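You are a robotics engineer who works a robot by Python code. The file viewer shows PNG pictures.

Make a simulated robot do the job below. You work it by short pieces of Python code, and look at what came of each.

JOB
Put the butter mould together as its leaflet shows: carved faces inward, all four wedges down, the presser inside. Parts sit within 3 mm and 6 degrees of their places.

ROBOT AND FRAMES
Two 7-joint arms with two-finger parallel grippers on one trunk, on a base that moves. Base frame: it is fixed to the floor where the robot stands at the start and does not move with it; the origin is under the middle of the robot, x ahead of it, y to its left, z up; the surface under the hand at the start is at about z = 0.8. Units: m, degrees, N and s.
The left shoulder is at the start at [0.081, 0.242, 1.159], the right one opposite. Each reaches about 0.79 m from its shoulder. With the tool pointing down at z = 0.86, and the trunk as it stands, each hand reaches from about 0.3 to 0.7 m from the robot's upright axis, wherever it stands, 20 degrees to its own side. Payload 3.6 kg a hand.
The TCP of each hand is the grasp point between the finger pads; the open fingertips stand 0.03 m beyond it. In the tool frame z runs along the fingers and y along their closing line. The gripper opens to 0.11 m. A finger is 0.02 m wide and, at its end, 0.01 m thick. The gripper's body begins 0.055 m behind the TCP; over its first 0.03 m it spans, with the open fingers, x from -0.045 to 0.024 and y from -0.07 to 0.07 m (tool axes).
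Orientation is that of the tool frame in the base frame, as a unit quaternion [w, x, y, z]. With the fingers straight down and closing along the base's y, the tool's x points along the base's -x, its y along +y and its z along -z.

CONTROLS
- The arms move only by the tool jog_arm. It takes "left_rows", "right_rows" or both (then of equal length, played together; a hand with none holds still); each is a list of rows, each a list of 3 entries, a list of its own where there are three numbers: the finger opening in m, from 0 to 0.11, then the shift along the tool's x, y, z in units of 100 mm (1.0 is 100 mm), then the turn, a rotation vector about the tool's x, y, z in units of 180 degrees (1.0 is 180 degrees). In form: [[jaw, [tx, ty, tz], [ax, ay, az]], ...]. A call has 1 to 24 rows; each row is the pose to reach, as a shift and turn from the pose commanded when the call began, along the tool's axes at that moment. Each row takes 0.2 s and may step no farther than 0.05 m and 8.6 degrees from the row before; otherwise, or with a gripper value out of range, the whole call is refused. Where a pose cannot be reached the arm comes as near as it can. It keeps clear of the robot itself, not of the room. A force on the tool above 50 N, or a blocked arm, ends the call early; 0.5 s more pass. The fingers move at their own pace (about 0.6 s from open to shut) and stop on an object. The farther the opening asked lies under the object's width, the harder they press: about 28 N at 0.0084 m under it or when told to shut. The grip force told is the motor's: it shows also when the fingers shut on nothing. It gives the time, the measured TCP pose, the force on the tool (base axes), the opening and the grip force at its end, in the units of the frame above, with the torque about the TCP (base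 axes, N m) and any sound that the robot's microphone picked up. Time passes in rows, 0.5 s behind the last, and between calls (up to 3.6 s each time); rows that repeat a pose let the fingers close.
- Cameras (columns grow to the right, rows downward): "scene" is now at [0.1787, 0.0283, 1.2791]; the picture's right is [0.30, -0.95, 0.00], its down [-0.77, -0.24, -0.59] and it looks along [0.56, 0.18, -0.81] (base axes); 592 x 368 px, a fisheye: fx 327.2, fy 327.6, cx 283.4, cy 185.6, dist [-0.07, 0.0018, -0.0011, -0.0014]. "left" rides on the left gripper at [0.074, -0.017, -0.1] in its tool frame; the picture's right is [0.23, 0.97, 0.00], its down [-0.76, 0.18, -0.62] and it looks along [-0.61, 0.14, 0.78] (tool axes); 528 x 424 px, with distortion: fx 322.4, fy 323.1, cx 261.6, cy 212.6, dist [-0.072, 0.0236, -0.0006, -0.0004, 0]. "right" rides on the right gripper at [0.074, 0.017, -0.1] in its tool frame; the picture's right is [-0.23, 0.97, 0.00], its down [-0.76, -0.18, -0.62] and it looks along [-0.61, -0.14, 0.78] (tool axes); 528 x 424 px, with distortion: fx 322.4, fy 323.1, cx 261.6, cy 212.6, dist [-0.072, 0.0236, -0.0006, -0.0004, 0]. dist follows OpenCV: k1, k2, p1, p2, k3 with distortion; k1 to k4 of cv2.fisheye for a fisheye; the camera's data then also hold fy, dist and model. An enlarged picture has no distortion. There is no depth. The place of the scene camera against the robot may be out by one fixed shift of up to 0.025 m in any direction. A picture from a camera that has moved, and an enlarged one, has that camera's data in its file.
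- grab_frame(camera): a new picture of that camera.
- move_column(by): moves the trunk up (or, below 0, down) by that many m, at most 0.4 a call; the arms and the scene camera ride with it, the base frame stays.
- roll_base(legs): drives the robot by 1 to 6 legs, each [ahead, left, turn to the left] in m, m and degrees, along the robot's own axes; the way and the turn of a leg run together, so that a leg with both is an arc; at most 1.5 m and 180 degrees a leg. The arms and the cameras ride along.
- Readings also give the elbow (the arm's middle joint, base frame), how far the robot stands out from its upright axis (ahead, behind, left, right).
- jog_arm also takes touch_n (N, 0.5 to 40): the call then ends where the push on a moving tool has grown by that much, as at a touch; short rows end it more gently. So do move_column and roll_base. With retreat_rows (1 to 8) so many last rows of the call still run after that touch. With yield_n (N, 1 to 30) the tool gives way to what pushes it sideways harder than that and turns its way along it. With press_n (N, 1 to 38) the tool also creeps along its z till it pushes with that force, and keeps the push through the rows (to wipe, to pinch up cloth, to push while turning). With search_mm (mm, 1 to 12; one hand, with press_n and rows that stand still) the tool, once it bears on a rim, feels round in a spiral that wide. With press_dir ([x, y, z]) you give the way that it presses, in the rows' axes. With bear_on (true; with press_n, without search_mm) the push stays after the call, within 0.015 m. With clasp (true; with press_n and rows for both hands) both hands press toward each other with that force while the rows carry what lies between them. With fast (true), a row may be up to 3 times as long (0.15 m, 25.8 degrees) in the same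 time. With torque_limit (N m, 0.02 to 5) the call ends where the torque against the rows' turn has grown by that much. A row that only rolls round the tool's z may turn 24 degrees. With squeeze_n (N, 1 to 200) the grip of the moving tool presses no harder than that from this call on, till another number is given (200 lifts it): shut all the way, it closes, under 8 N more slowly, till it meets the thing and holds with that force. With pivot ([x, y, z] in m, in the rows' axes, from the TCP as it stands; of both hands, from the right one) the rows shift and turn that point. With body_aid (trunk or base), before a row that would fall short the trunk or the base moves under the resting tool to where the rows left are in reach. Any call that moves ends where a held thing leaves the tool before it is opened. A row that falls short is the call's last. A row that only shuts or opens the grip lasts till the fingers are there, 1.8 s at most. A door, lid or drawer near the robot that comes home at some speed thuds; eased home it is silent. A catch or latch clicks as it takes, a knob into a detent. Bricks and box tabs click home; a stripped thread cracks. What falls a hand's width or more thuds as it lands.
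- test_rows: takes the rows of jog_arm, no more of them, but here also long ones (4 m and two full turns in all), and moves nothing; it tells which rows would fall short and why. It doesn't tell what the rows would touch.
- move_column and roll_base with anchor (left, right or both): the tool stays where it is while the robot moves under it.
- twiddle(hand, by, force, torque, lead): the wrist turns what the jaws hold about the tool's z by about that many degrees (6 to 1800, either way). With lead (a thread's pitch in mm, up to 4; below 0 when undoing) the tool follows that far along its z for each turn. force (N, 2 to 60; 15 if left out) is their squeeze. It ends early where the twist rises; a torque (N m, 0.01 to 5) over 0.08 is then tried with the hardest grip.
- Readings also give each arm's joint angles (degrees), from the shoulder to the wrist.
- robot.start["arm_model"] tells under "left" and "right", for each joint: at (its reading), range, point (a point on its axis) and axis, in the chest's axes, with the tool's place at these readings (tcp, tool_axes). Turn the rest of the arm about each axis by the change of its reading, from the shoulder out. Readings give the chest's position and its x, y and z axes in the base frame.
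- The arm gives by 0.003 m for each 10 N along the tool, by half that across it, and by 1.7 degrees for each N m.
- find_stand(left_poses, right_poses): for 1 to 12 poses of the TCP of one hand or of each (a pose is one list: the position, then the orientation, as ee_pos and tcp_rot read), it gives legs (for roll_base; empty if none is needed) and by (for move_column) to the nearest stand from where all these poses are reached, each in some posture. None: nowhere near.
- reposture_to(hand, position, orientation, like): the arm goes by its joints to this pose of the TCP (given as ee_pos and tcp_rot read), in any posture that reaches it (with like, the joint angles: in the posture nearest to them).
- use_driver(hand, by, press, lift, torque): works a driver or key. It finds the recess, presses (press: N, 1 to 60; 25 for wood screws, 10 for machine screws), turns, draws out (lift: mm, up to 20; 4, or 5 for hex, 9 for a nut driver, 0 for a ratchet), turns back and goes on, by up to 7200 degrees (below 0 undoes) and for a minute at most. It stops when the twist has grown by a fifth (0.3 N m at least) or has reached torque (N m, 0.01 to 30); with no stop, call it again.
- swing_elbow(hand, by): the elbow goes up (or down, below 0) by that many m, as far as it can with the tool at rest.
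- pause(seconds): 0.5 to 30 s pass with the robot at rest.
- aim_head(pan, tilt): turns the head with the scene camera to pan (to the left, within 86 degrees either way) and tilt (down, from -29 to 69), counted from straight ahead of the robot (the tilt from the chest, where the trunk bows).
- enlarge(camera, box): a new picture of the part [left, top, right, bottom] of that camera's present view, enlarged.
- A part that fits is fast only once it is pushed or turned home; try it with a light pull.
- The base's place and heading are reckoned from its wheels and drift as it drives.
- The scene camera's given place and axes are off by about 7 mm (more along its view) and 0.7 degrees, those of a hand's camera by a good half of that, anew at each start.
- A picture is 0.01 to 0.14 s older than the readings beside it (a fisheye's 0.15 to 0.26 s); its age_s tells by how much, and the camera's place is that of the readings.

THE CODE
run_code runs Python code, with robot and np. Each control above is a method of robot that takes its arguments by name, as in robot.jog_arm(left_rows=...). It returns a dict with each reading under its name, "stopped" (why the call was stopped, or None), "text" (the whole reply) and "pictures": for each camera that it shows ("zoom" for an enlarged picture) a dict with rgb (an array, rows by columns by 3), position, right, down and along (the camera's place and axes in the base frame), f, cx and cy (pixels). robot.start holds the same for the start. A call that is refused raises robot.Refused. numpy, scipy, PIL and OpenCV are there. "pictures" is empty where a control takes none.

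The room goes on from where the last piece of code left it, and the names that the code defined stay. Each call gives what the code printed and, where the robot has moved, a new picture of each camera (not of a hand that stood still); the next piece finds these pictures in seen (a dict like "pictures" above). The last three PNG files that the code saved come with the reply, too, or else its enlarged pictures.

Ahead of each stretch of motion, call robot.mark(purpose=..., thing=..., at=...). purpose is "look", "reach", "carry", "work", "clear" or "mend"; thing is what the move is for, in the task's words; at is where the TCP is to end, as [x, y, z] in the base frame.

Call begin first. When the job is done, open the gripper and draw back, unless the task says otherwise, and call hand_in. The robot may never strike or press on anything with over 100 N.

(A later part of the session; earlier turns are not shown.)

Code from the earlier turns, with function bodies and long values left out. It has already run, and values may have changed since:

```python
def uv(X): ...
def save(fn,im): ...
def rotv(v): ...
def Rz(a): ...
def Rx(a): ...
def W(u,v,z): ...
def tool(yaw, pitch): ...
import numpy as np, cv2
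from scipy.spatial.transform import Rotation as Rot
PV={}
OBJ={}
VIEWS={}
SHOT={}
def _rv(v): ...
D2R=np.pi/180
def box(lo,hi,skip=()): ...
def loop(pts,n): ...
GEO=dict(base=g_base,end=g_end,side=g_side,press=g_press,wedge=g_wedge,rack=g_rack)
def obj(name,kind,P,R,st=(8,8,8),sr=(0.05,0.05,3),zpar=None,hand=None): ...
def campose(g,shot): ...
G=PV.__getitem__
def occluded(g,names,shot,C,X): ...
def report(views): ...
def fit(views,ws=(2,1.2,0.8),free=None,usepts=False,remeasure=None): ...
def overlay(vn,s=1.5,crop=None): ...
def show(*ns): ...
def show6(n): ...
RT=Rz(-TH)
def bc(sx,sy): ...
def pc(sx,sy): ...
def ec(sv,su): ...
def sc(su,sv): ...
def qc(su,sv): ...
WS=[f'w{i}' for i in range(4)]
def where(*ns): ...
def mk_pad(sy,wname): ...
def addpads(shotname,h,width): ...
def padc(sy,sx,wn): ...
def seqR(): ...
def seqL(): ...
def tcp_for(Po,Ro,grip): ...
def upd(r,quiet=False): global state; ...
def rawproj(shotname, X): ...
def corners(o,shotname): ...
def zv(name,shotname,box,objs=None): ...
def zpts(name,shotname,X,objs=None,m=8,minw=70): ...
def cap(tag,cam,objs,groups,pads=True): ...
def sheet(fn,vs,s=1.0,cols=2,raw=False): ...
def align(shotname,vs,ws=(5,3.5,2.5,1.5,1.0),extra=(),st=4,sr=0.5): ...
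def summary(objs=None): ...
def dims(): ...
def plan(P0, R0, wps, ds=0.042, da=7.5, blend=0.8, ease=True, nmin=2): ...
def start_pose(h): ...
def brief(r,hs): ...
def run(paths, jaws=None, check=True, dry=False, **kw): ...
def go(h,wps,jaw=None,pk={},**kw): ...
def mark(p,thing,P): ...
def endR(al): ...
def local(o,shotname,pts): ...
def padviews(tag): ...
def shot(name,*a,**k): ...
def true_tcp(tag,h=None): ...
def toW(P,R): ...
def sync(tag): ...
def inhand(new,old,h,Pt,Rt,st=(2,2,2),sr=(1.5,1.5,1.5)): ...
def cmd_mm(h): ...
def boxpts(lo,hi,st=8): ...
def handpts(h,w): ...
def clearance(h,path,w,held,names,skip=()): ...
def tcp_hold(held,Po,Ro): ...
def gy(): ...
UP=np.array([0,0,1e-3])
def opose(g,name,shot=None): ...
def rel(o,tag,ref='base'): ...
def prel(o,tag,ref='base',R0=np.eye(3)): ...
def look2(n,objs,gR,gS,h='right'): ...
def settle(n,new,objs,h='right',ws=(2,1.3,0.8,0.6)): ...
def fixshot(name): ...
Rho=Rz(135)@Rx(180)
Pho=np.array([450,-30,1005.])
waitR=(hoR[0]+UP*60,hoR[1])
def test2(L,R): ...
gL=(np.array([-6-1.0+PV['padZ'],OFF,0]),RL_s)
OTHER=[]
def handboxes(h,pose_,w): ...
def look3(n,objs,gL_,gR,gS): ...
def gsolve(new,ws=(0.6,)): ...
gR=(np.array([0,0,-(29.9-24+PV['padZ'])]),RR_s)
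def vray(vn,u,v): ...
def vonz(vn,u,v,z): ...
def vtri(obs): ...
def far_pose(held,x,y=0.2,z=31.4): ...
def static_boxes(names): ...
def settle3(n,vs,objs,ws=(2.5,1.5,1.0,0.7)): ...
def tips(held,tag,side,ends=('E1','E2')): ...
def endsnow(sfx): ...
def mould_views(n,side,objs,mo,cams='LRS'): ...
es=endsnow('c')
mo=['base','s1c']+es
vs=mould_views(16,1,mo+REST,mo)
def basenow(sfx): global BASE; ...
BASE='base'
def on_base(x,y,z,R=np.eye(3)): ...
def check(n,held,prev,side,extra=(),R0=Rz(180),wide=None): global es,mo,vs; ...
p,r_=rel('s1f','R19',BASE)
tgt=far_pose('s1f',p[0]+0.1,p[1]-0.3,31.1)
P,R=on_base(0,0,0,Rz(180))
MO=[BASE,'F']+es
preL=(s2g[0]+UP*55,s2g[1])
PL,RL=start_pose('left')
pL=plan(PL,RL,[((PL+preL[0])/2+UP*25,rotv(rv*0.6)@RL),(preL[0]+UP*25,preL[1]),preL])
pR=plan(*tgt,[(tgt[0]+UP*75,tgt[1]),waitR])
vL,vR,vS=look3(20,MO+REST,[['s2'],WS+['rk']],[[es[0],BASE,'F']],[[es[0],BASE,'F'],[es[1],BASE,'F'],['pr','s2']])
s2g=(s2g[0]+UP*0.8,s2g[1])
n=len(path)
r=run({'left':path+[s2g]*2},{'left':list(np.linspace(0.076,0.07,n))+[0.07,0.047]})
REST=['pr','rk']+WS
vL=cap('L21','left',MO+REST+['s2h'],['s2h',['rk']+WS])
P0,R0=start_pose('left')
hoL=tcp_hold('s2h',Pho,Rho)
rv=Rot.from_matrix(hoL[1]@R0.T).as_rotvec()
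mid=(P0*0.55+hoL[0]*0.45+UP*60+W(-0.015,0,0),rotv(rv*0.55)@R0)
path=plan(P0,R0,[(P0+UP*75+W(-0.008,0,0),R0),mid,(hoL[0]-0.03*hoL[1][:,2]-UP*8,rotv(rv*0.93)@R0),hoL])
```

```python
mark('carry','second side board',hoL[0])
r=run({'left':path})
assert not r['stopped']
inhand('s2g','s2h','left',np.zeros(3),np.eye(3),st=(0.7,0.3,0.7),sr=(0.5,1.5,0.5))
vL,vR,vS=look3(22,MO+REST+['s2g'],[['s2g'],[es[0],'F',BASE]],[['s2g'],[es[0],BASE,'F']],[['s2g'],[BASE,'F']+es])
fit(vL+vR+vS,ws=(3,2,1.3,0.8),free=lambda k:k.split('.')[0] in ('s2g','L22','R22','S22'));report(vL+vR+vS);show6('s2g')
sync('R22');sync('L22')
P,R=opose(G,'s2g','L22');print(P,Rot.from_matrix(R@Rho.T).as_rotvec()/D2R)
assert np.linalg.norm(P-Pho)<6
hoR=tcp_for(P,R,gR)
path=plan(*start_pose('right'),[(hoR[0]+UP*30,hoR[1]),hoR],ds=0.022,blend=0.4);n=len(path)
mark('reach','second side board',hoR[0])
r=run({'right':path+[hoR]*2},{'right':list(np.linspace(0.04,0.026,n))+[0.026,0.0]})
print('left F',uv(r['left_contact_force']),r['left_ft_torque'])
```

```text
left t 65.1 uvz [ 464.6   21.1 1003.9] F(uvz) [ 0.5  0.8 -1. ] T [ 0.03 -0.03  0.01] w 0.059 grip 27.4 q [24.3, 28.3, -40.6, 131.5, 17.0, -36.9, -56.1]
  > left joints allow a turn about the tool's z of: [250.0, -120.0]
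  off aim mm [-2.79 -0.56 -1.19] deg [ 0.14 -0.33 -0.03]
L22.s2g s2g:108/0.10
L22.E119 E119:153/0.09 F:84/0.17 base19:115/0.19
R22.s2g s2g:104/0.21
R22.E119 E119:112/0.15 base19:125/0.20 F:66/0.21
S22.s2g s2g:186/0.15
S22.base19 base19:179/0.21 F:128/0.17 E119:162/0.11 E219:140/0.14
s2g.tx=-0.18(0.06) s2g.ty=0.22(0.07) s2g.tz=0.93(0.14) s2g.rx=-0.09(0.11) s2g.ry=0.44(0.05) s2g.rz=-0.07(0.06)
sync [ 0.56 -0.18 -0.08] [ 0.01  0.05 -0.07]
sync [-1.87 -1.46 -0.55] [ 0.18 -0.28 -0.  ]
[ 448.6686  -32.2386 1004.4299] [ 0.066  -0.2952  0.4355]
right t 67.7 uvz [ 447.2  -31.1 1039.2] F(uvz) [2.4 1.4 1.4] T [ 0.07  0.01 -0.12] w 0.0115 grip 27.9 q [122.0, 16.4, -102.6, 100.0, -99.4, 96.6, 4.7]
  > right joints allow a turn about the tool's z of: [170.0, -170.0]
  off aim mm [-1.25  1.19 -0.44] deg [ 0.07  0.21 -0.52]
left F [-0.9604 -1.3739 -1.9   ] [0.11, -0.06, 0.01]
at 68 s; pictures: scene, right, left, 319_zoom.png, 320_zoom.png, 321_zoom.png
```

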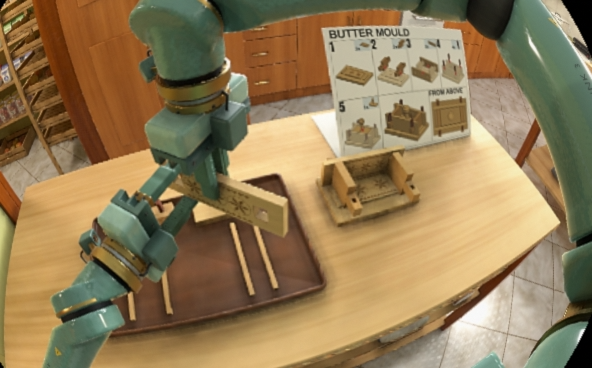

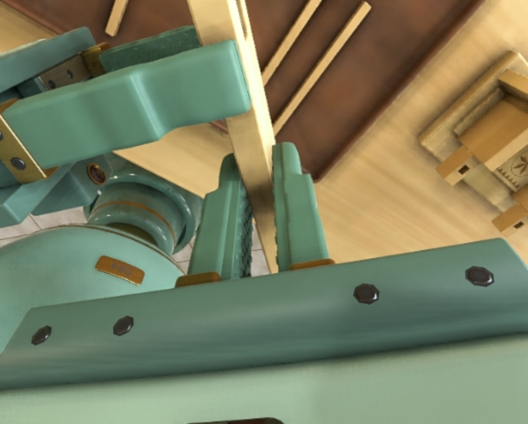

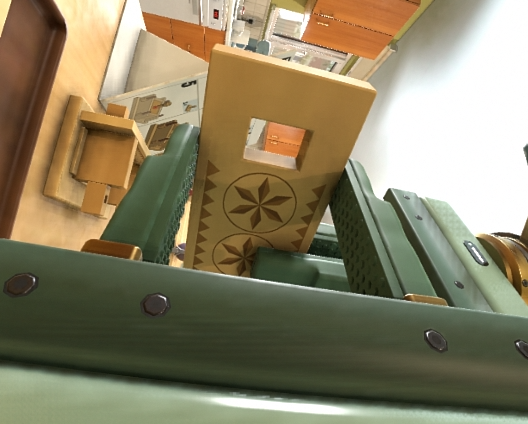

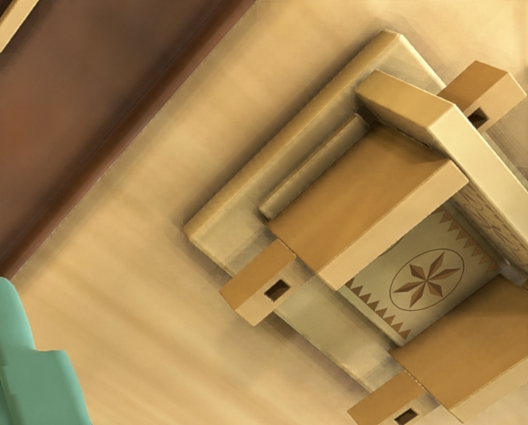

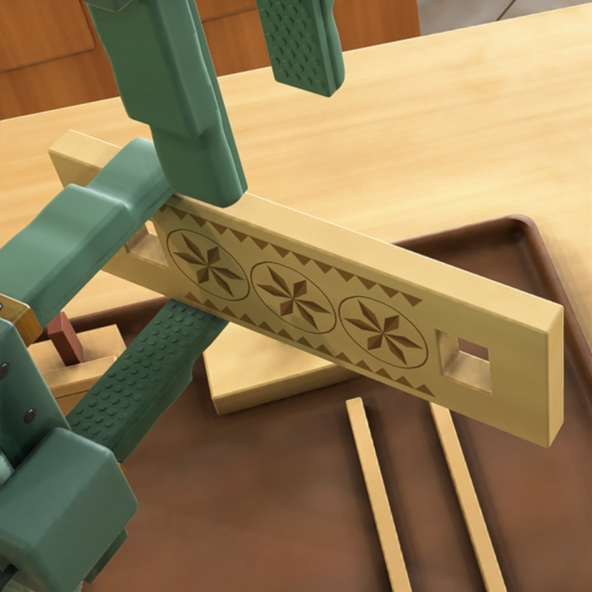

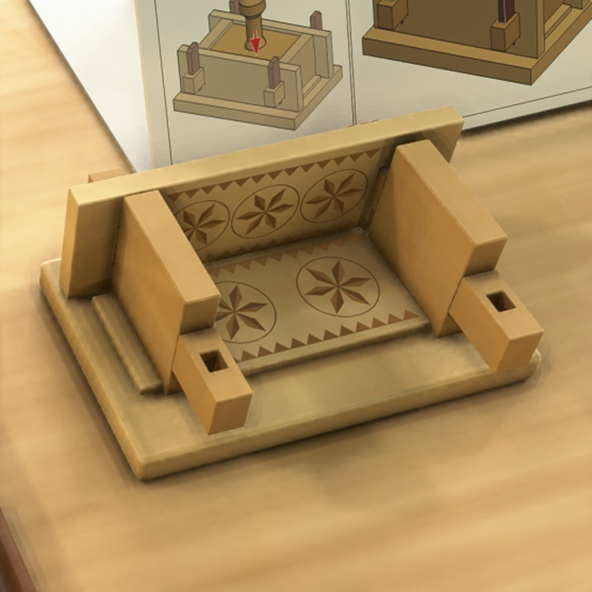

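```python
P0,R0=start_pose('left');bk=(P0-0.04*R0[:,2],R0);bk2=(P0-0.055*R0[:,2]+W(-0.005,0,0),Rz(-16)@R0)
mark('clear','second side board',bk2[0])
pth=plan(P0,R0,[bk,bk2],ds=0.025,da=6,blend=0.5)
r=run({'left':[(P0,R0)]+pth},{'left':[0.08]*3+[0.06]+[0.04]*(len(pth)-3)})
Pt,Rt=cmd_mm('right');P,R=opose(G,'s2g','L22');R=R@Rx(180)
obj('s2r','side',Rt.T@(P-Pt),Rt.T@R,st=(2,0.2,2),sr=(0.4,1.5,0.3),hand='right')
OBJ['s2r']['P'][1]=0
vL,vR,vS=look3(23,MO+REST+['s2r'],[['s2r'],[es[0],'F',BASE]],[['s2r'],[es[0],BASE,'F']],[['s2r'],[BASE,'F']+es])
fit(vL+vR+vS,ws=(3,2,1.3,0.8),free=lambda k:k.split('.')[0] in ('s2r','L23','R23','S23'));report(vL+vR+vS);show6('s2r')
print(opose(G,'s2r'));sync('R23');sync('L23')
def near_pose(held,x,y=0.5,z=31.4,yaw=0): return tcp_hold(held,*on_base(x,y,z,Rz(yaw)))
OTHER[:]=handboxes('left',start_pose('left'),0.04)
pre=near_pose('s2r',-87,0.7,31.6);P0,R0=start_pose('right')
rv=Rot.from_matrix(pre[1]@R0.T).as_rotvec();print(np.degrees(rv))
path=plan(P0,R0,[(P0+W(0.02,-0.09,0),rotv(rv*0.15)@R0),(pre[0]+UP*100+W(-0.012,0.02,0),rotv(rv*0.88)@R0),(pre[0]+UP*45+W(-0.004,0,0),pre[1])])[:-1]
path+=[(pre[0]+UP*z,pre[1]) for z in (28,12,3,0)]
clearance('right',path,0.012,'s2r',MO+REST)
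sheet('a.png',vL,1.2)
```

```text
left t 69.6 uvz [ 423.5   59.5 1004.9] F(uvz) [ 0.1 -0.7 -0.1] T [-0.02 -0.03  0.  ] w 0.0396 grip 0.0 q [33.5, 53.0, -50.1, 134.3, 29.2, -12.0, -61.5]
  > left joints allow a turn about the tool's z of: [240.0, -280.0]
  off aim mm [2.27 0.85 0.46] deg [-0.07  0.09 -0.12]
L23.s2r s2r:116/0.18
L23.E119 E119:155/0.09 F:115/0.12 base19:113/0.20
R23.s2r s2r:48/0.22
R23.E119 E119:82/0.13 base19:99/0.20 F:29/0.23
S23.s2r s2r:197/0.16
S23.base19 base19:177/0.21 F:129/0.15 E119:160/0.12 E219:140/0.13
s2r.tx=-0.10(0.20) s2r.ty=0.06(0.07) s2r.tz=-0.88(0.32) s2r.rx=-0.64(0.11) s2r.ry=-0.03(0.07) s2r.rz=0.00(0.05)
(array([-0.1014,  0.0639, 34.3347]), array([[ 0.0001, -1.    ,  0.0005],
       [-0.9999, -0.0001, -0.0111],
       [ 0.0111, -0.0005, -0.9999]]))
sync [-0.76  0.46 -1.26] [ 0.04  0.22 -0.38]
sync [2.02 0.12 0.92] [0.01 0.03 0.07]
[   0.8059    0.0471 -137.3379]
rows 23 clear: [('held/E219', (7.6, 22)), ('held/E119', (13.9, 22)), ('held/table', (15.2, 22)), ('held/base19', (21.4, 22))]
at 70 s; pictures: scene, left, a.png
```

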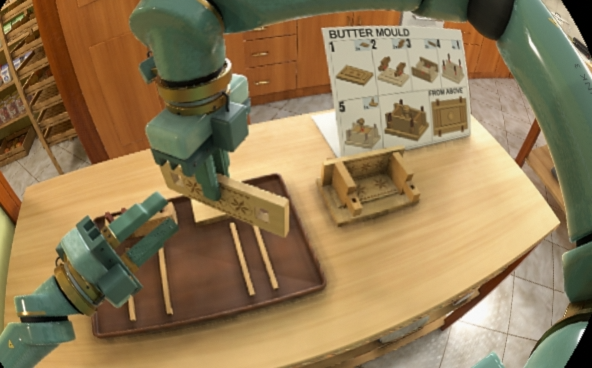

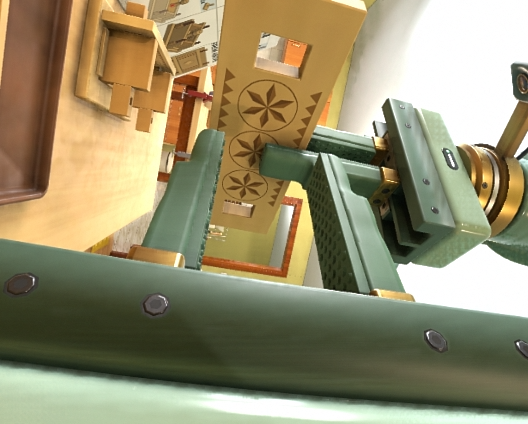

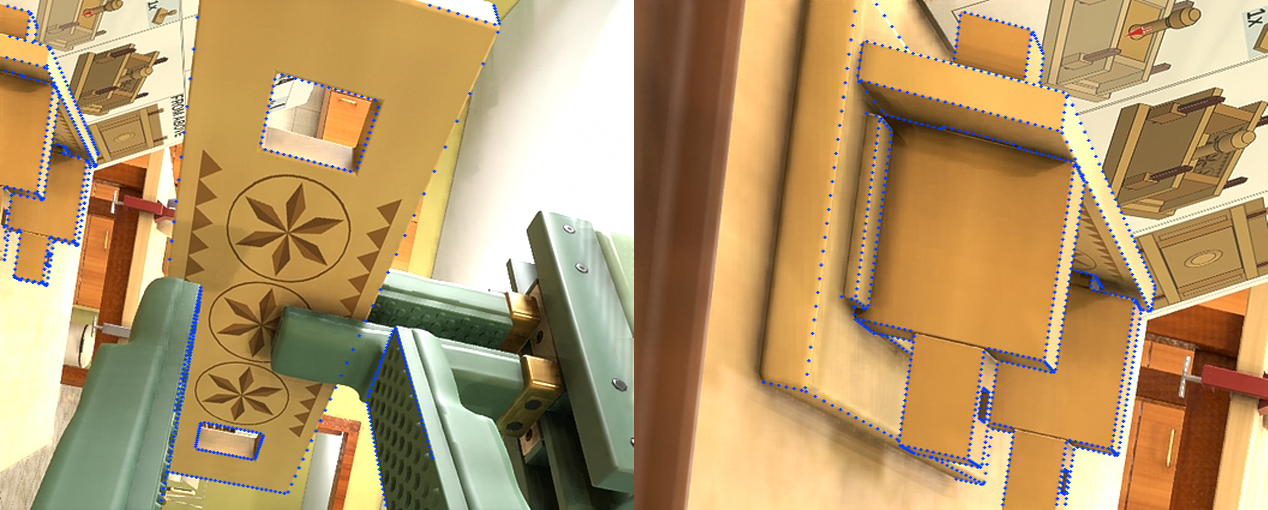

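```python
mark('carry','second side board',near_pose('s2r',-38)[0])
r=run({'right':path})
def check(n,held,prev,side,R0=np.eye(3),wide=None,free_parts=True,hs=((0.2,0.05,0.2),(0.1,0.2,0.1)),sxy=(3,0.5,0)):
    global vs,es,mo,FAR
    if free_parts:
        es=endsnow(str(n));P,R=opose(G,FAR);P[2]=0;FAR='F'+str(n);obj(FAR,'side',P,R,st=(2,0.5,0),sr=(0.02,0.02,1),zpar=lambda g:g('zE'))
    inhand(held,prev,'right',np.zeros(3),np.eye(3),st=hs[0],sr=hs[1]);mo=[BASE,held,FAR]+es
    look3(n,mo+REST,[],[],[]);vs=[];x=side*50
    for t in 'LRS':
        tag=f'{t}{n}'
        for nm,s in (('l',1),('r',-1)):
            if t=='L' and nm=='r': continue
            pts=[[-95,s*45,0],[-95,s*95,60],[-95,s*95,0],[45,s*45,60],[45,s*95,60]] if t!='L' else [[-95,95,0],[-95,95,60],[-95,-95,60],[45,95,0],[45,95,60]]
            v=zpts(f'{tag}.{nm}',tag,local(BASE,tag,pts),mo[1:],m=3)
            if v: vs.append(v)
    v=zpts(f'S{n}.t',f'S{n}',corners('pr',f'S{n}'),['pr']);v2=zpts(f'S{n}.b',f'S{n}',corners(BASE,f'S{n}'),[BASE])
    settle3(n,vs+[v,v2],[held]+([FAR]+es if free_parts else []),ws=wide or (2.5,1.5,1.0,0.7));report(vs);prel(held,f'R{n}',BASE,R0=R0)
    for e in es: prel(e,f'R{n}',BASE)
    prel(FAR,f'R{n}',BASE,R0=Rz(180));tips(held,f'R{n}',side,es)
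FAR='F'
check(24,'s2a','s2r',-1,hs=((0.7,0.1,0.7),(0.3,0.3,0.1)))
sheet('a.png',vs[:3],0.95,3);sheet('b.png',vs[3:],1.2,2)
```

```text
right t 74.9 uvz [ 441.8 -317.5  880.1] F(uvz) [-0.2 -0.2  0.5] T [0.   0.01 0.  ] w 0.0116 grip 28.0 q [103.8, 63.2, -111.0, 113.7, -121.6, 86.4, 117.4]
  > right joints allow a turn about the tool's z of: [60.0, -290.0]
  off aim mm [ 1.95  2.79 -0.89] deg [ 0.14 -0.28  0.12]
L24.l s2a:87/0.21 F24:108/0.18 E124:134/0.10 E224:67/0.10
R24.l s2a:6/0.02 F24:17/0.14 E124:31/0.05
R24.r s2a:66/0.19
S24.l s2a:129/0.10 F24:105/0.17 E124:196/0.11
S24.r s2a:63/0.08 F24:6/0.29 E224:17/0.20
s2a in base19 [-84.9    2.96  31.07] deg [-0.03 -0.12  0.07]
E124 in base19 [ 0.21 63.41 31.12] deg [-0.01  0.03 -0.69]
E224 in base19 [ -6.12 -62.69  31.12] deg [-0.04  0.04 -0.68]
F24 in base19 [37.69 -0.74 31.12] deg [ 0.01  0.   -0.66]
E124 tip in board: gap 11.40  along -1.69  up 0.07 | shoulder gap 47.52 along -2.17
E224 tip in board: gap 4.92  along -1.92  up 0.05 | shoulder gap 41.05 along -2.39
at 75 s; pictures: scene, right, a.png, b.png
```

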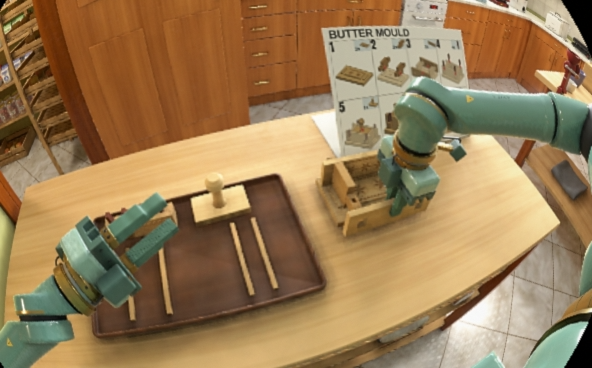

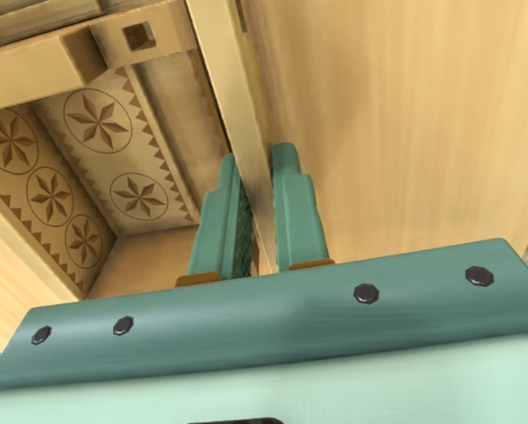

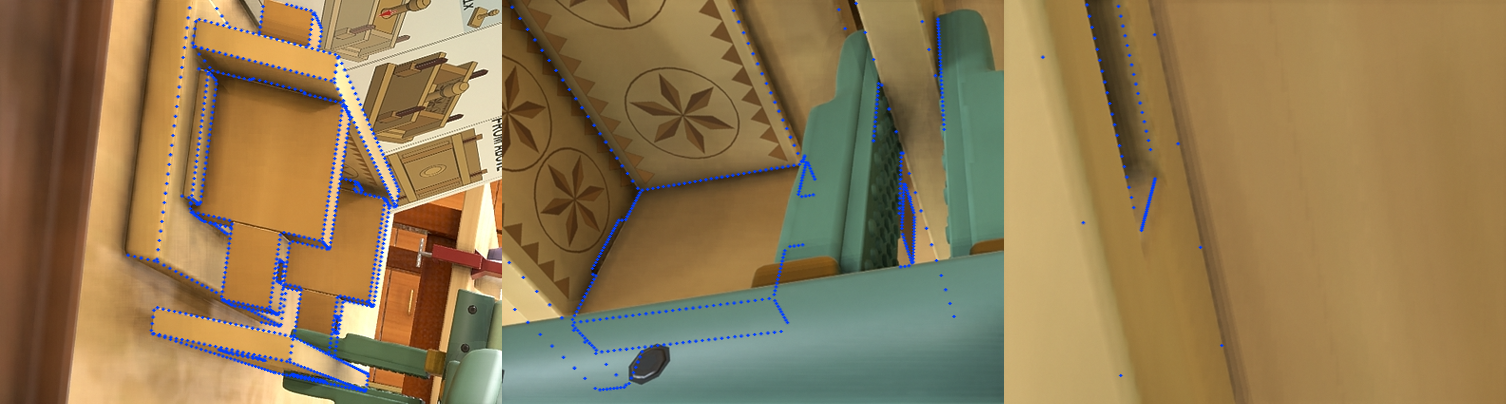

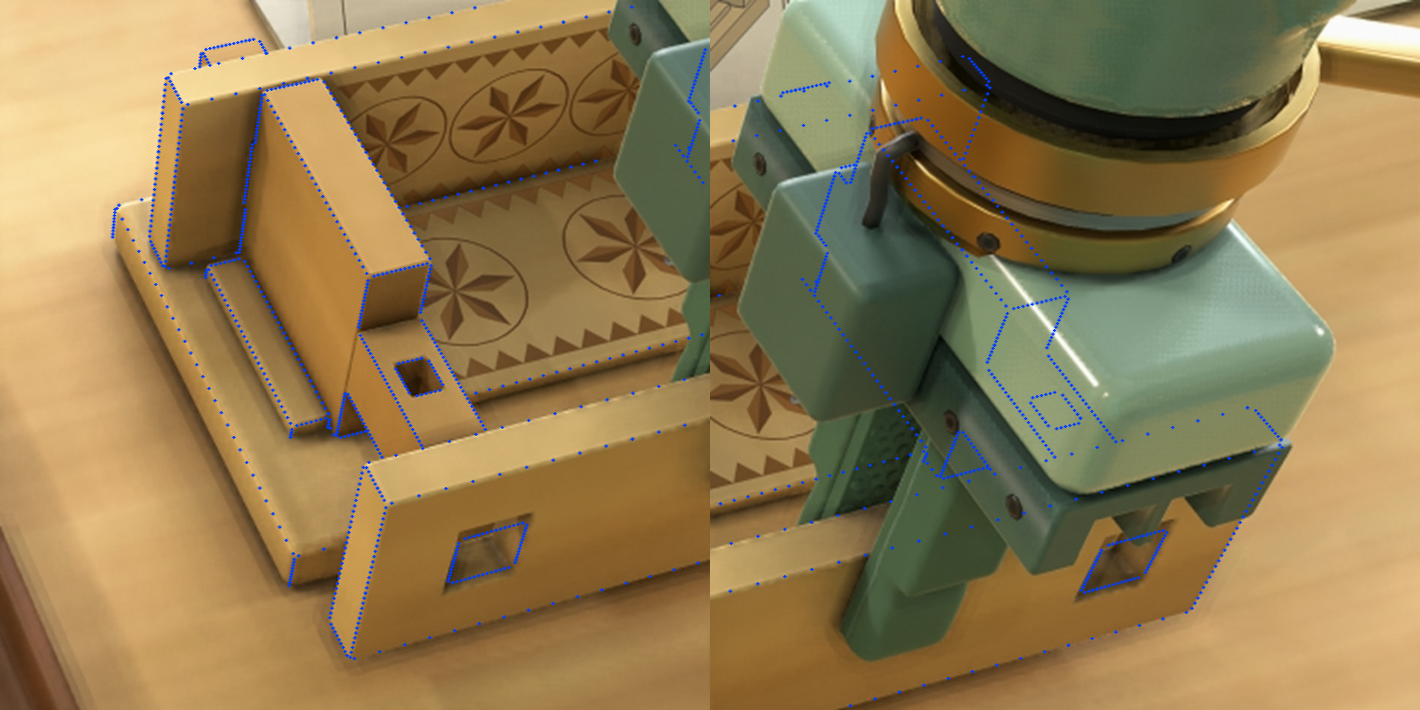

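```python
_occ=occluded
def occluded(g,names,shot,C,X):
    occ=_occ(g,names,shot,C,X);s=SHOT[shot]
    if s['stand']!='st0':
        for h in ('left','right'):
            P,R=s['tcp'][h];c=R.T@(C-P);x=(X-P)@R;d=c-x;d[np.abs(d)<1e-9]=1e-9
            Bx=[([-45,-72,-85],[24,72,-52])]+([([-50,-72,-125],[35,72,-85]),([-58,-58,-260],[58,58,-120]),([30,-45,-160],[125,45,-90])] if s['cam']!=h else [])
            if s['cam']==h: Bx=[([-20,-72,-85],[20,72,-53])]
            for lo,hi in Bx:
                t1=(np.array(lo)-x)/d;t2=(np.array(hi)-x)/d;a=np.minimum(t1,t2).max(1);b=np.maximum(t1,t2).min(1);occ|=(a<b)&(b>1e-4)&(a<1)
    return occ
def rviews(n,mo):
    return [zv(f'R{n}.a',f'R{n}',[60,0,290,150],mo[1:]),zv(f'R{n}.b',f'R{n}',[0,60,230,310],mo[1:]),zv(f'R{n}.c',f'R{n}',[190,0,280,72],mo[1:])]
ex=rviews(24,mo);vs=[vs[0],vs[3],vs[4]]+ex
fit(vs+['S24.t','S24.b'],ws=(1.5,1.0,0.7),free=lambda k:k.split('.')[0] in ['s2a',FAR,'L24','R24','S24']+es or k in('mWb','mHb'))
report(vs);show('mWb','mHb');show6('s2a');show6('R24');prel('s2a','R24',BASE)
for e in es: prel(e,'R24',BASE)
tips('s2a','R24',-1,es)
sheet('a.png',[ex[0],ex[2]],1.3)
```

```text
L24.l s2a:87/0.28 F24:106/0.16 E124:135/0.09 E224:68/0.13
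S24.l s2a:135/0.07 F24:101/0.17 E124:197/0.11
S24.r s2a:13/0.04
R24.a s2a:59/0.04 E224:149/0.12
R24.b s2a:24/0.08 F24:30/0.19 E124:22/0.10 E224:37/0.11
R24.c s2a:77/0.13 E224:20/0.42
mWb=17.70(0.25) mHb=17.81(0.58)
s2a.tx=0.17(0.16) s2a.ty=-0.00(0.04) s2a.tz=-0.06(0.17) s2a.rx=-0.28(0.05) s2a.ry=0.07(0.10) s2a.rz=0.10(0.04)
R24.tx=0.07(0.12) R24.ty=-0.45(0.16) R24.tz=0.39(0.14) R24.rx=0.02(0.05) R24.ry=-0.04(0.06) R24.rz=0.05(0.05)
s2a in base19 [-84.87   2.93  30.99] deg [-0.03 -0.01  0.15]
E124 in base19 [ 0.11 63.43 31.12] deg [-0.    0.03 -0.71]
E224 in base19 [ -6.66 -62.32  31.12] deg [-0.04  0.04 -0.6 ]
E124 tip in board: gap 11.36  along -1.66  up 0.20 | shoulder gap 47.48 along -2.19
E224 tip in board: gap 4.25  along -1.62  up 0.14 | shoulder gap 40.38 along -2.10
at 75 s; pictures: a.png
```

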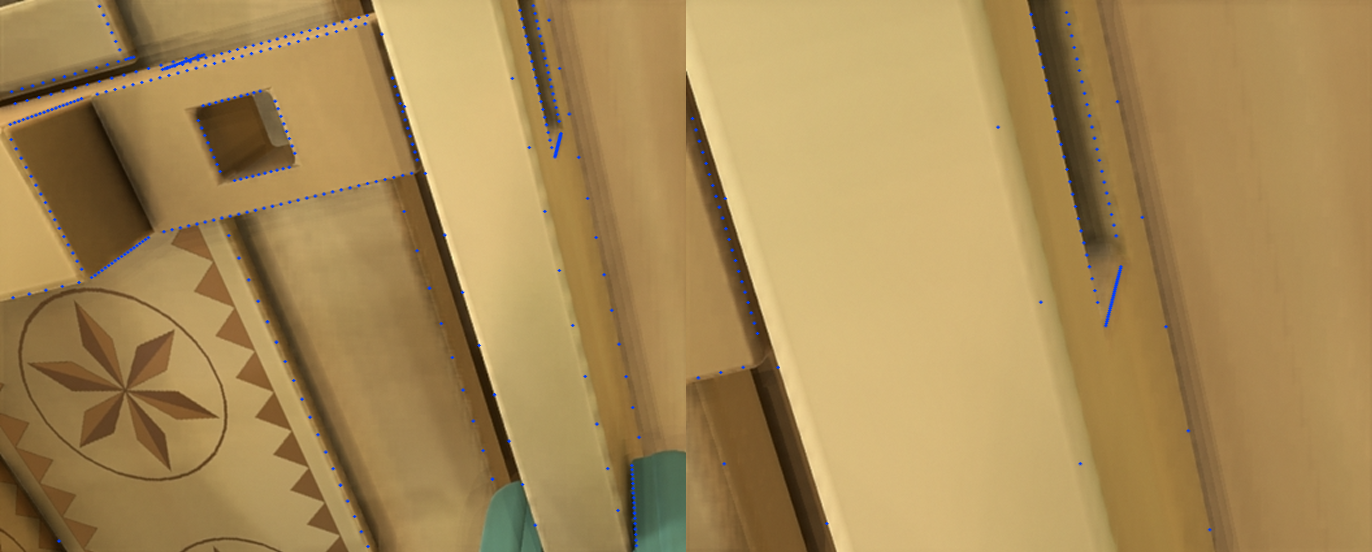

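```python
PV['mWb']=17.6;PV['mHb']=23.7
z1=zpts('S24.z1','S24',local('s2a','S24',[[-6,63,0]]),mo,minw=30)
save('a.png',np.hstack([cv2.resize(VIEWS[z1]['rgb'][150:450,150:450],None,fx=2.2,fy=2.2,interpolation=cv2.INTER_CUBIC),overlay(z1,2.2,(150,150,450,450))[:660,:660]]))
def g_side(g):
    l,t,h=g('sL')/2,g('sT')/2,g('sH')/2
    B=[([-t,-l,-h],[t,l,h])];E=box(*B[0]);c,w,k=g('mC'),g('mW')/2,g('mH')/2
    for sy in (-1,1): E+=loop([(t,sy*c-w,-k),(t,sy*c+w,-k),(t,sy*c+w,k),(t,sy*c-w,k)],(1,0,0))
    return E,B
GEO['side']=g_side
for v in VIEWS.values():
    for o,m in list(v.get('meas',{}).items()):
        if OBJ[o]['kind']=='side':
            k=m[0]<20
            if k.any(): v['meas'][o]=tuple(a[k] for a in m)
            else: v['meas'].pop(o)
fit(vs+['S24.t','S24.b'],ws=(1.5,1.0,0.7),free=lambda k:k.split('.')[0] in ['s2a',FAR,'L24','R24','S24']+es)
report(vs);show6('s2a');show6('R24');prel('s2a','R24',BASE)
for e in es: prel(e,'R24',BASE)
tips('s2a','R24',-1,es)
sheet('b.png',vs[:2],1.25)
```

```text
L24.l s2a:76/0.21 F24:108/0.16 E124:134/0.09 E224:68/0.14
S24.l s2a:107/0.06 F24:101/0.18 E124:198/0.12
S24.r s2a:13/0.05
R24.a s2a:30/0.04 E224:150/0.11
R24.b s2a:24/0.09 F24:30/0.20 E124:22/0.07 E224:37/0.12
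R24.c s2a:11/0.02 E224:20/0.45
s2a.tx=0.04(0.19) s2a.ty=0.01(0.04) s2a.tz=-0.10(0.17) s2a.rx=-0.28(0.05) s2a.ry=0.07(0.10) s2a.rz=0.11(0.04)
R24.tx=0.02(0.12) R24.ty=-0.55(0.18) R24.tz=0.45(0.14) R24.rx=0.03(0.05) R24.ry=-0.05(0.06) R24.rz=0.06(0.06)
s2a in base19 [-84.92   2.97  31.09] deg [-0.02 -0.01  0.15]
E124 in base19 [ 0.11 63.42 31.12] deg [-0.    0.03 -0.71]
E224 in base19 [ -6.65 -62.39  31.12] deg [-0.04  0.04 -0.59]
E124 tip in board: gap 11.41  along -1.69  up 0.08 | shoulder gap 47.53 along -2.23
E224 tip in board: gap 4.32  along -1.75  up 0.04 | shoulder gap 40.44 along -2.21
at 75 s; pictures: a.png, b.png
```

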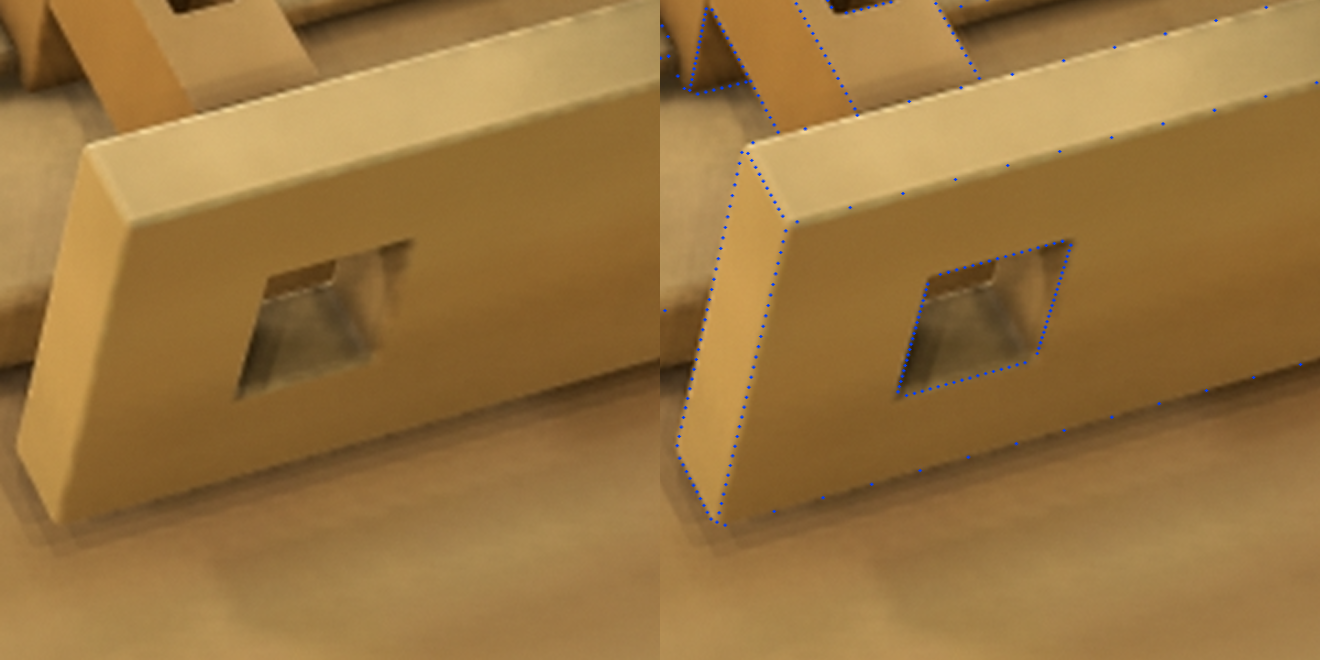

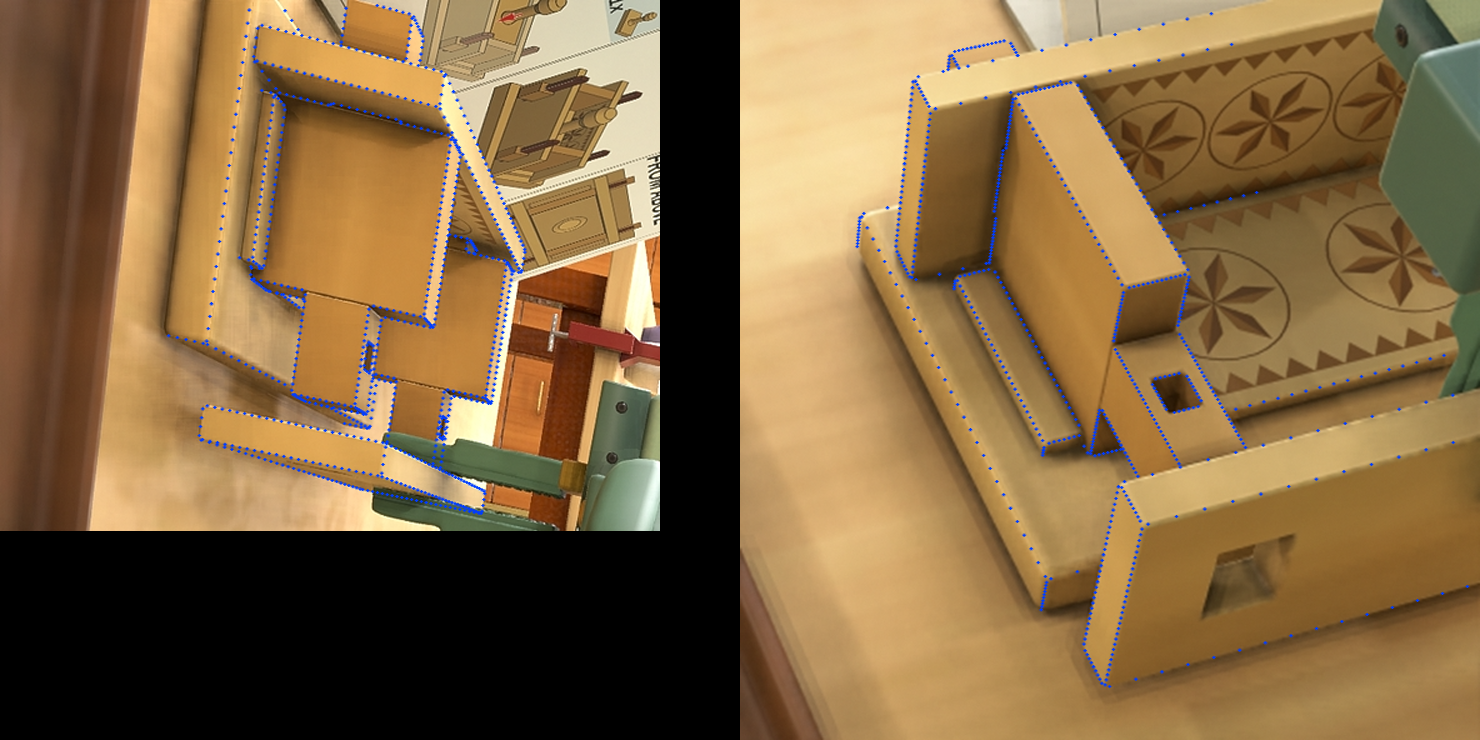

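```python
def check(n,held,prev,side,R0=np.eye(3),wide=None,hs=((0.15,0.05,0.15),(0.05,0.15,0.05))):
    global vs,es,mo,FAR
    es=endsnow(str(n));P,R=opose(G,FAR);P[2]=0;FAR='F'+str(n);obj(FAR,'side',P,R,st=(2,0.5,0),sr=(0.02,0.02,1),zpar=lambda g:g('zE'))
    inhand(held,prev,'right',np.zeros(3),np.eye(3),st=hs[0],sr=hs[1]);mo=[BASE,held,FAR]+es
    look3(n,mo+REST,[],[],[])
    vs=[zpts(f'L{n}.l',f'L{n}',local(BASE,f'L{n}',[[-95,95,0],[-95,95,60],[-95,-95,60],[45,95,0],[45,95,60]]),mo[1:],m=3),
        zpts(f'S{n}.l',f'S{n}',local(BASE,f'S{n}',[[-95,45,0],[-95,95,60],[-95,95,0],[45,45,60],[45,95,60]]),mo[1:],m=3)]+rviews(n,mo)[:2]
    v=zpts(f'S{n}.t',f'S{n}',corners('pr',f'S{n}'),['pr']);v2=zpts(f'S{n}.b',f'S{n}',corners(BASE,f'S{n}'),[BASE,held])
    settle3(n,vs+[v,v2],[held,FAR]+es,ws=wide or (3,2,1.3,1.0,0.7));report(vs);prel(held,f'R{n}',BASE,R0=R0)
    for e in es: prel(e,f'R{n}',BASE)
    prel(FAR,f'R{n}',BASE,R0=Rz(180));tips(held,f'R{n}',side,es)
sync('R24')
path=[near_pose('s2a',x,1.25,31.3,-0.2) for x in (-84.3,-83,-81,-79,-77.5)]
r=run({'right':path})
check(25,'s2b','s2a',-1)
sheet('a.png',vs[:3],0.9,3)
```

```text
sync [ 2.    2.2  -0.61] [ 0.03 -0.29  0.26]
right t 76.1 uvz [ 450.2 -321.8  880.5] F(uvz) [-0.  -0.4 -0.6] T [ 0.04 -0.    0.03] w 0.0116 grip 27.2 q [103.7, 62.5, -110.7, 111.7, -120.8, 86.5, 116.3]
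  > right joints allow a turn about the tool's z of: [60.0, -290.0]
  off aim mm [ 1.01 -1.63 -0.09] deg [-0.07  0.03 -0.27]
L25.l s2b:78/0.25 F25:107/0.14 E125:122/0.12 E225:62/0.11
S25.l s2b:107/0.18 F25:102/0.21 E125:179/0.13
R25.a s2b:30/0.03 E225:146/0.09
R25.b s2b:23/0.11 F25:34/0.20 E125:13/0.15 E225:46/0.05
s2b in base19 [-77.57   0.15  31.23] deg [-0.25 -0.23 -0.38]
E125 in base19 [-0.24 63.59 31.12] deg [-0.    0.02 -0.69]
E225 in base19 [ -5.66 -62.59  31.12] deg [-0.04  0.04 -0.35]
F25 in base19 [37.02 -0.6  31.12] deg [ 0.01  0.01 -0.79]
E125 tip in board: gap 3.12  along 1.38  up 0.15 | shoulder gap 39.25 along 1.19
E225 tip in board: gap -1.46  along 0.66  up -0.35 | shoulder gap 34.67 along 0.68
at 76 s; pictures: scene, right, a.png
```

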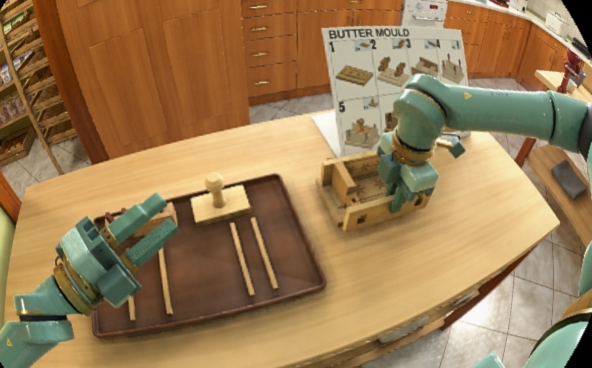

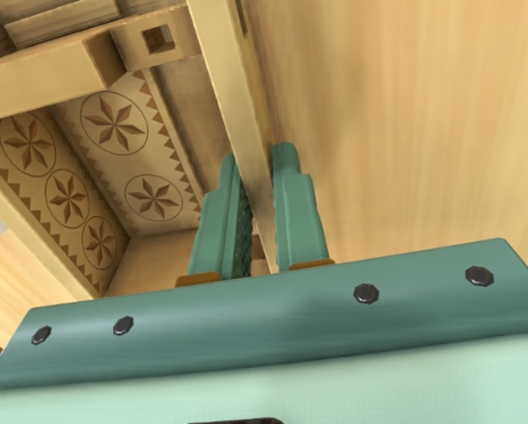

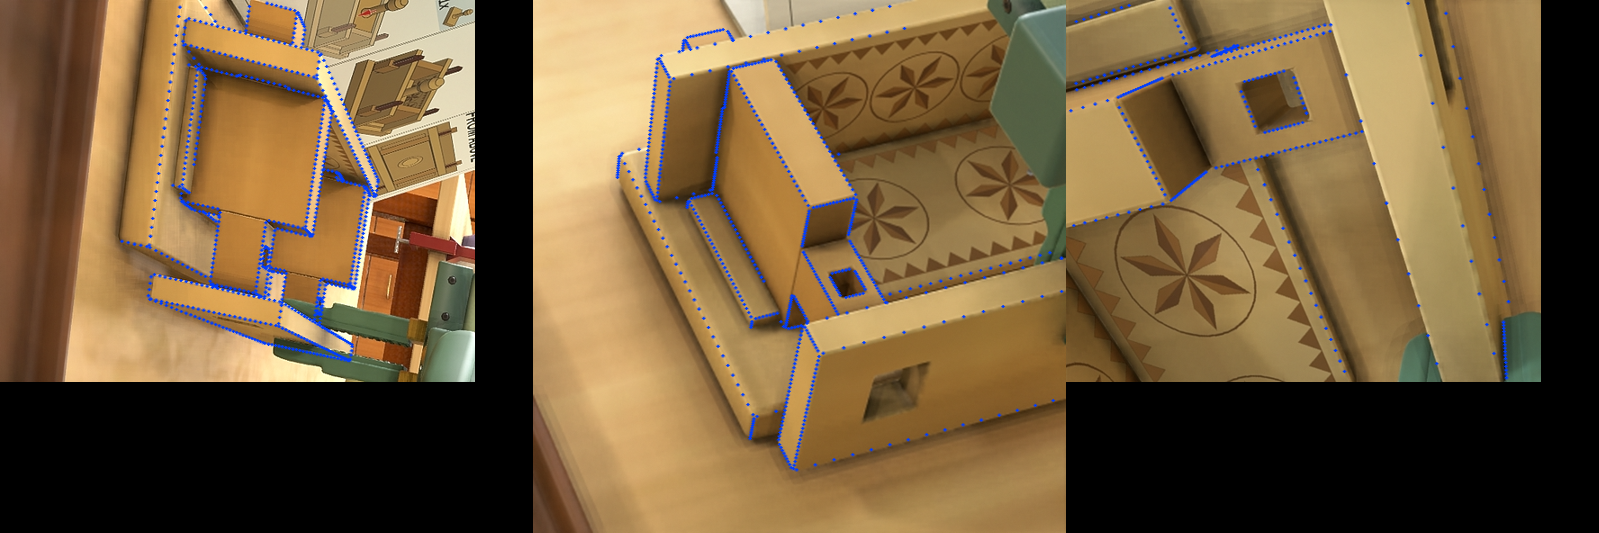

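```python
sync('R25')
a=near_pose('s2b',-77.3,1.25,31.25,-0.3)
r=run({'right':[a,a]})
check(26,'s2c','s2b',-1);show6('S26');show6('S25');show6('S24')
```

```text
sync [-0.26 -0.97  0.26] [ 0.   -0.24 -0.21]
right t 76.9 uvz [ 450.8 -320.   880.5] F(uvz) [-0.1  0.3 -1. ] T [-0.03  0.02  0.03] w 0.0116 grip 28.3 q [103.5, 62.4, -110.4, 111.4, -120.3, 86.3, 116.1]
  > right joints allow a turn about the tool's z of: [60.0, -290.0]
  off aim mm [ 1.49  0.19 -0.36] deg [0.11 0.22 0.02]
L26.l s2c:81/0.18 F26:108/0.17 E126:126/0.12 E226:60/0.13
S26.l s2c:107/0.07 F26:98/0.16 E126:181/0.11
R26.a s2c:29/0.02 E226:146/0.11
R26.b s2c:24/0.06 F26:34/0.26 E126:16/0.04 E226:41/0.10
s2c in base19 [-76.23   1.09  31.77] deg [ 0.33  0.35 -0.24]
E126 in base19 [ 0.46 63.36 31.12] deg [-0.01  0.02 -0.68]
E226 in base19 [ -4.66 -62.7   31.12] deg [-0.04  0.04 -0.34]
F26 in base19 [37.91 -0.77 31.12] deg [ 0.01  0.01 -0.67]
E126 tip in board: gap 2.63  along 0.16  up -0.95 | shoulder gap 38.76 along -0.11
E226 tip in board: gap -1.95  along -0.44  up -0.22 | shoulder gap 34.18 along -0.50
S26.tx=-0.02(0.19) S26.ty=0.05(0.22) S26.tz=0.09(0.18) S26.rx=-0.00(0.02) S26.ry=-0.00(0.02) S26.rz=0.00(0.02)
S25.tx=0.10(0.19) S25.ty=-0.03(0.22) S25.tz=0.01(0.18) S25.rx=0.05(0.02) S25.ry=0.00(0.02) S25.rz=-0.04(0.02)
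S24.tx=0.04(0.19) S24.ty=-0.02(0.22) S24.tz=0.08(0.18) S24.rx=0.02(0.02) S24.ry=0.00(0.02) S24.rz=-0.02(0.02)
at 77 s; pictures: scene, 376_zoom.png, 377_zoom.png, 378_zoom.png
```

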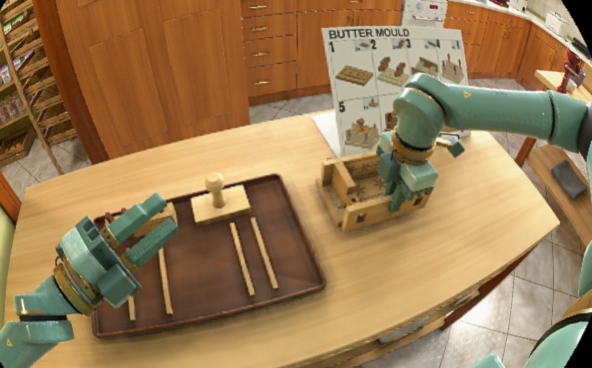

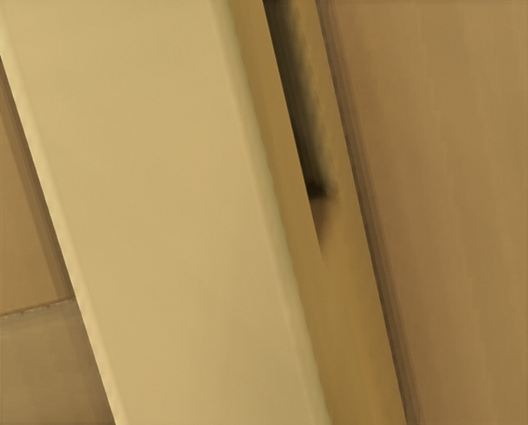

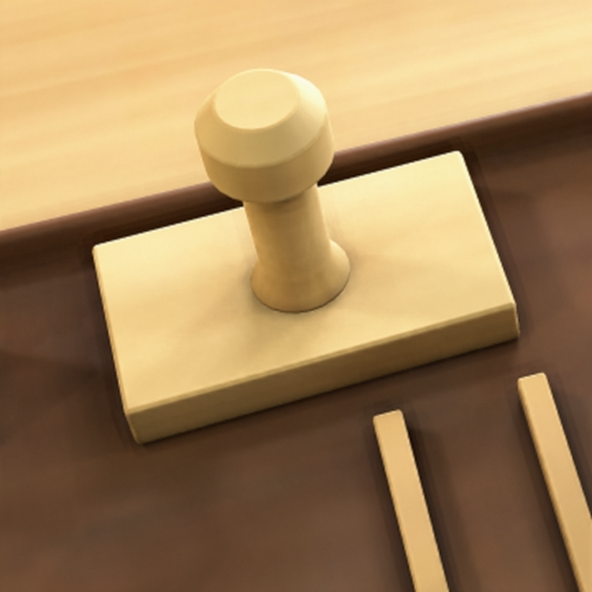

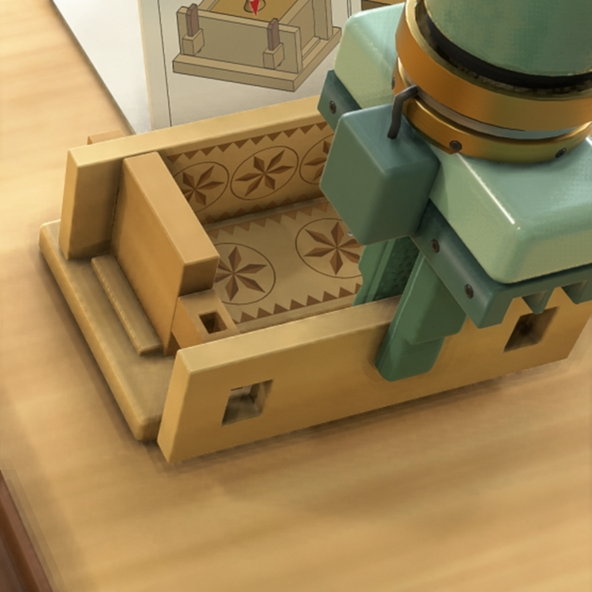

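```python
P1,R1,_=campose(G,'S10')
for s in SHOT:
    if s[0]=='S' and s!='S0':
        P,R,_=campose(G,s);d=SHOT[s];print(s,'read',np.round(d['P']-SHOT['S10']['P'],1),np.round(Rot.from_matrix(d['R']@SHOT['S10']['R'].T).as_rotvec()/D2R,2),'fit',np.round(P-P1,2),np.round(Rot.from_matrix(R@R1.T).as_rotvec()/D2R,2))
P1,R1,_=campose(G,'L23')
for s in ['L23','L24','L25','L26']:
    P,R,_=campose(G,s);d=SHOT[s];print(s,'read',np.round(d['P']-SHOT['L23']['P'],1),'fit',np.round(P-P1,2),np.round(Rot.from_matrix(R@R1.T).as_rotvec()/D2R,2))
for s in ['R24','R25','R26']:
    P,R=true_tcp(s);Pr,Rr=SHOT[s]['tcp']['right'];print(s,np.round(P,2),np.round(Rot.from_matrix(R@(RT@tool(-271,0)).T).as_rotvec()/D2R,2),'read',np.round(Pr,2),np.round(Rot.from_matrix(Rr@(RT@tool(-271,0)).T).as_rotvec()/D2R,2))
```

```text
S1 read [-0.8 -0.1  2. ] [0. 0. 0.] fit [-0.75 -0.14  1.84] [ 0.03 -0.    0.13]
S4 read [ 0.2 -0.3 -0.2] [ 0.01  0.01 -0.01] fit [ 0.31 -0.31 -0.15] [0.   0.03 0.06]
S5 read [ 0.2 -0.3 -0.3] [ 0.01  0.   -0.  ] fit [ 0.41 -0.49 -0.15] [0.01 0.03 0.07]
S8 read [ 0.5 -0.4 -0.7] [ 0.02  0.01 -0.01] fit [ 0.79 -0.64 -0.65] [0.03 0.04 0.06]
S9 read [ 0.3 -0.4 -0.7] [ 0.01  0.   -0.  ] fit [ 0.38 -0.39 -0.57] [0.01 0.02 0.03]
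S10 read [0. 0. 0.] [0. 0. 0.] fit [0. 0. 0.] [0. 0. 0.]
S12 read [ 0.6 -0.3 -1.1] [ 0.01  0.01 -0.  ] fit [ 0.65 -0.67 -0.72] [ 0.08 -0.   -0.02]
S13 read [ 0.5 -0.3 -1.1] [ 0.01  0.01 -0.01] fit [ 0.22 -0.09 -0.78] [ 0.03 -0.01 -0.01]
S14 read [ 0.6 -0.4 -1.1] [ 0.02  0.01 -0.01] fit [ 0.89 -0.52 -0.96] [ 0.05 -0.   -0.02]
S15 read [ 0.6 -0.4 -1.1] [ 0.02  0.01 -0.01] fit [ 0.63 -0.57 -0.8 ] [0.03 0.02 0.05]
S16 read [ 0.6 -0.3 -1.1] [ 0.01  0.01 -0.  ] fit [ 0.76 -0.52 -0.84] [0.02 0.04 0.04]
S17 read [ 0.6 -0.3 -1.1] [ 0.01  0.01 -0.01] fit [ 0.77 -0.44 -0.84] [0.01 0.01 0.06]
S18 read [ 0.7 -0.3 -1.1] [ 0.01  0.01 -0.  ] fit [ 0.78 -0.28 -0.67] [0.01 0.03 0.04]
S19 read [ 0.9 -0.3 -1.1] [ 0.01  0.01 -0.  ] fit [ 0.88 -0.04 -0.74] [-0.07  0.03  0.12]
S20 read [ 0.3 -0.1 -0.3] [ 0.    0.01 -0.  ] fit [ 0.21  0.04 -0.04] [-0.02  0.03  0.05]
S22 read [ 0.3  0.  -0.7] [-0.  0. -0.] fit [ 0.02 -0.06 -0.53] [-0.02 -0.    0.05]
S23 read [ 0.5 -0.1 -0.7] [-0.    0.01 -0.  ] fit [ 0.26  0.04 -0.53] [-0.03  0.02  0.04]
S24 read [ 0.1 -0.3 -0.1] [ 0.01  0.   -0.01] fit [ 0.21 -0.46  0.1 ] [0.05 0.01 0.01]
S25 read [ 0.2 -0.4 -0.2] [ 0.01  0.01 -0.01] fit [ 0.37 -0.51 -0.07] [ 0.07  0.02 -0.01]
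S26 read [ 0.2 -0.4 -0.1] [ 0.01  0.   -0.01] fit [ 0.24 -0.42  0.11] [0.03 0.01 0.03]
L23 read [0. 0. 0.] fit [0. 0. 0.] [0. 0. 0.]
L24 read [ 0.4 -0.1  0.3] fit [0.94 0.27 0.2 ] [ 0.01  0.01 -0.3 ]
L25 read [ 0.4 -0.   0.3] fit [0.47 0.78 0.56] [ 0.05  0.01 -0.28]
L26 read [0.4 0.  0.3] fit [0.46 0.06 0.12] [ 0.    0.02 -0.17]
R24 [ 441.81 -318.13  880.38] [-0.01 -0.93 -1.03] read [ 441.8  -317.58  879.93] [-0.04 -0.88 -1.08]
R25 [ 448.9  -321.12  880.84] [ 0.01 -1.16 -1.59] read [ 450.31 -321.55  880.99] [-0.03 -0.86 -1.6 ]
R26 [ 450.6  -320.39  881.26] [ 0.42 -0.58 -1.42] read [ 450.59 -320.89  881.  ] [ 0.38 -0.63 -1.53]
at 77 s; pictures: none, as the robot has not moved
```

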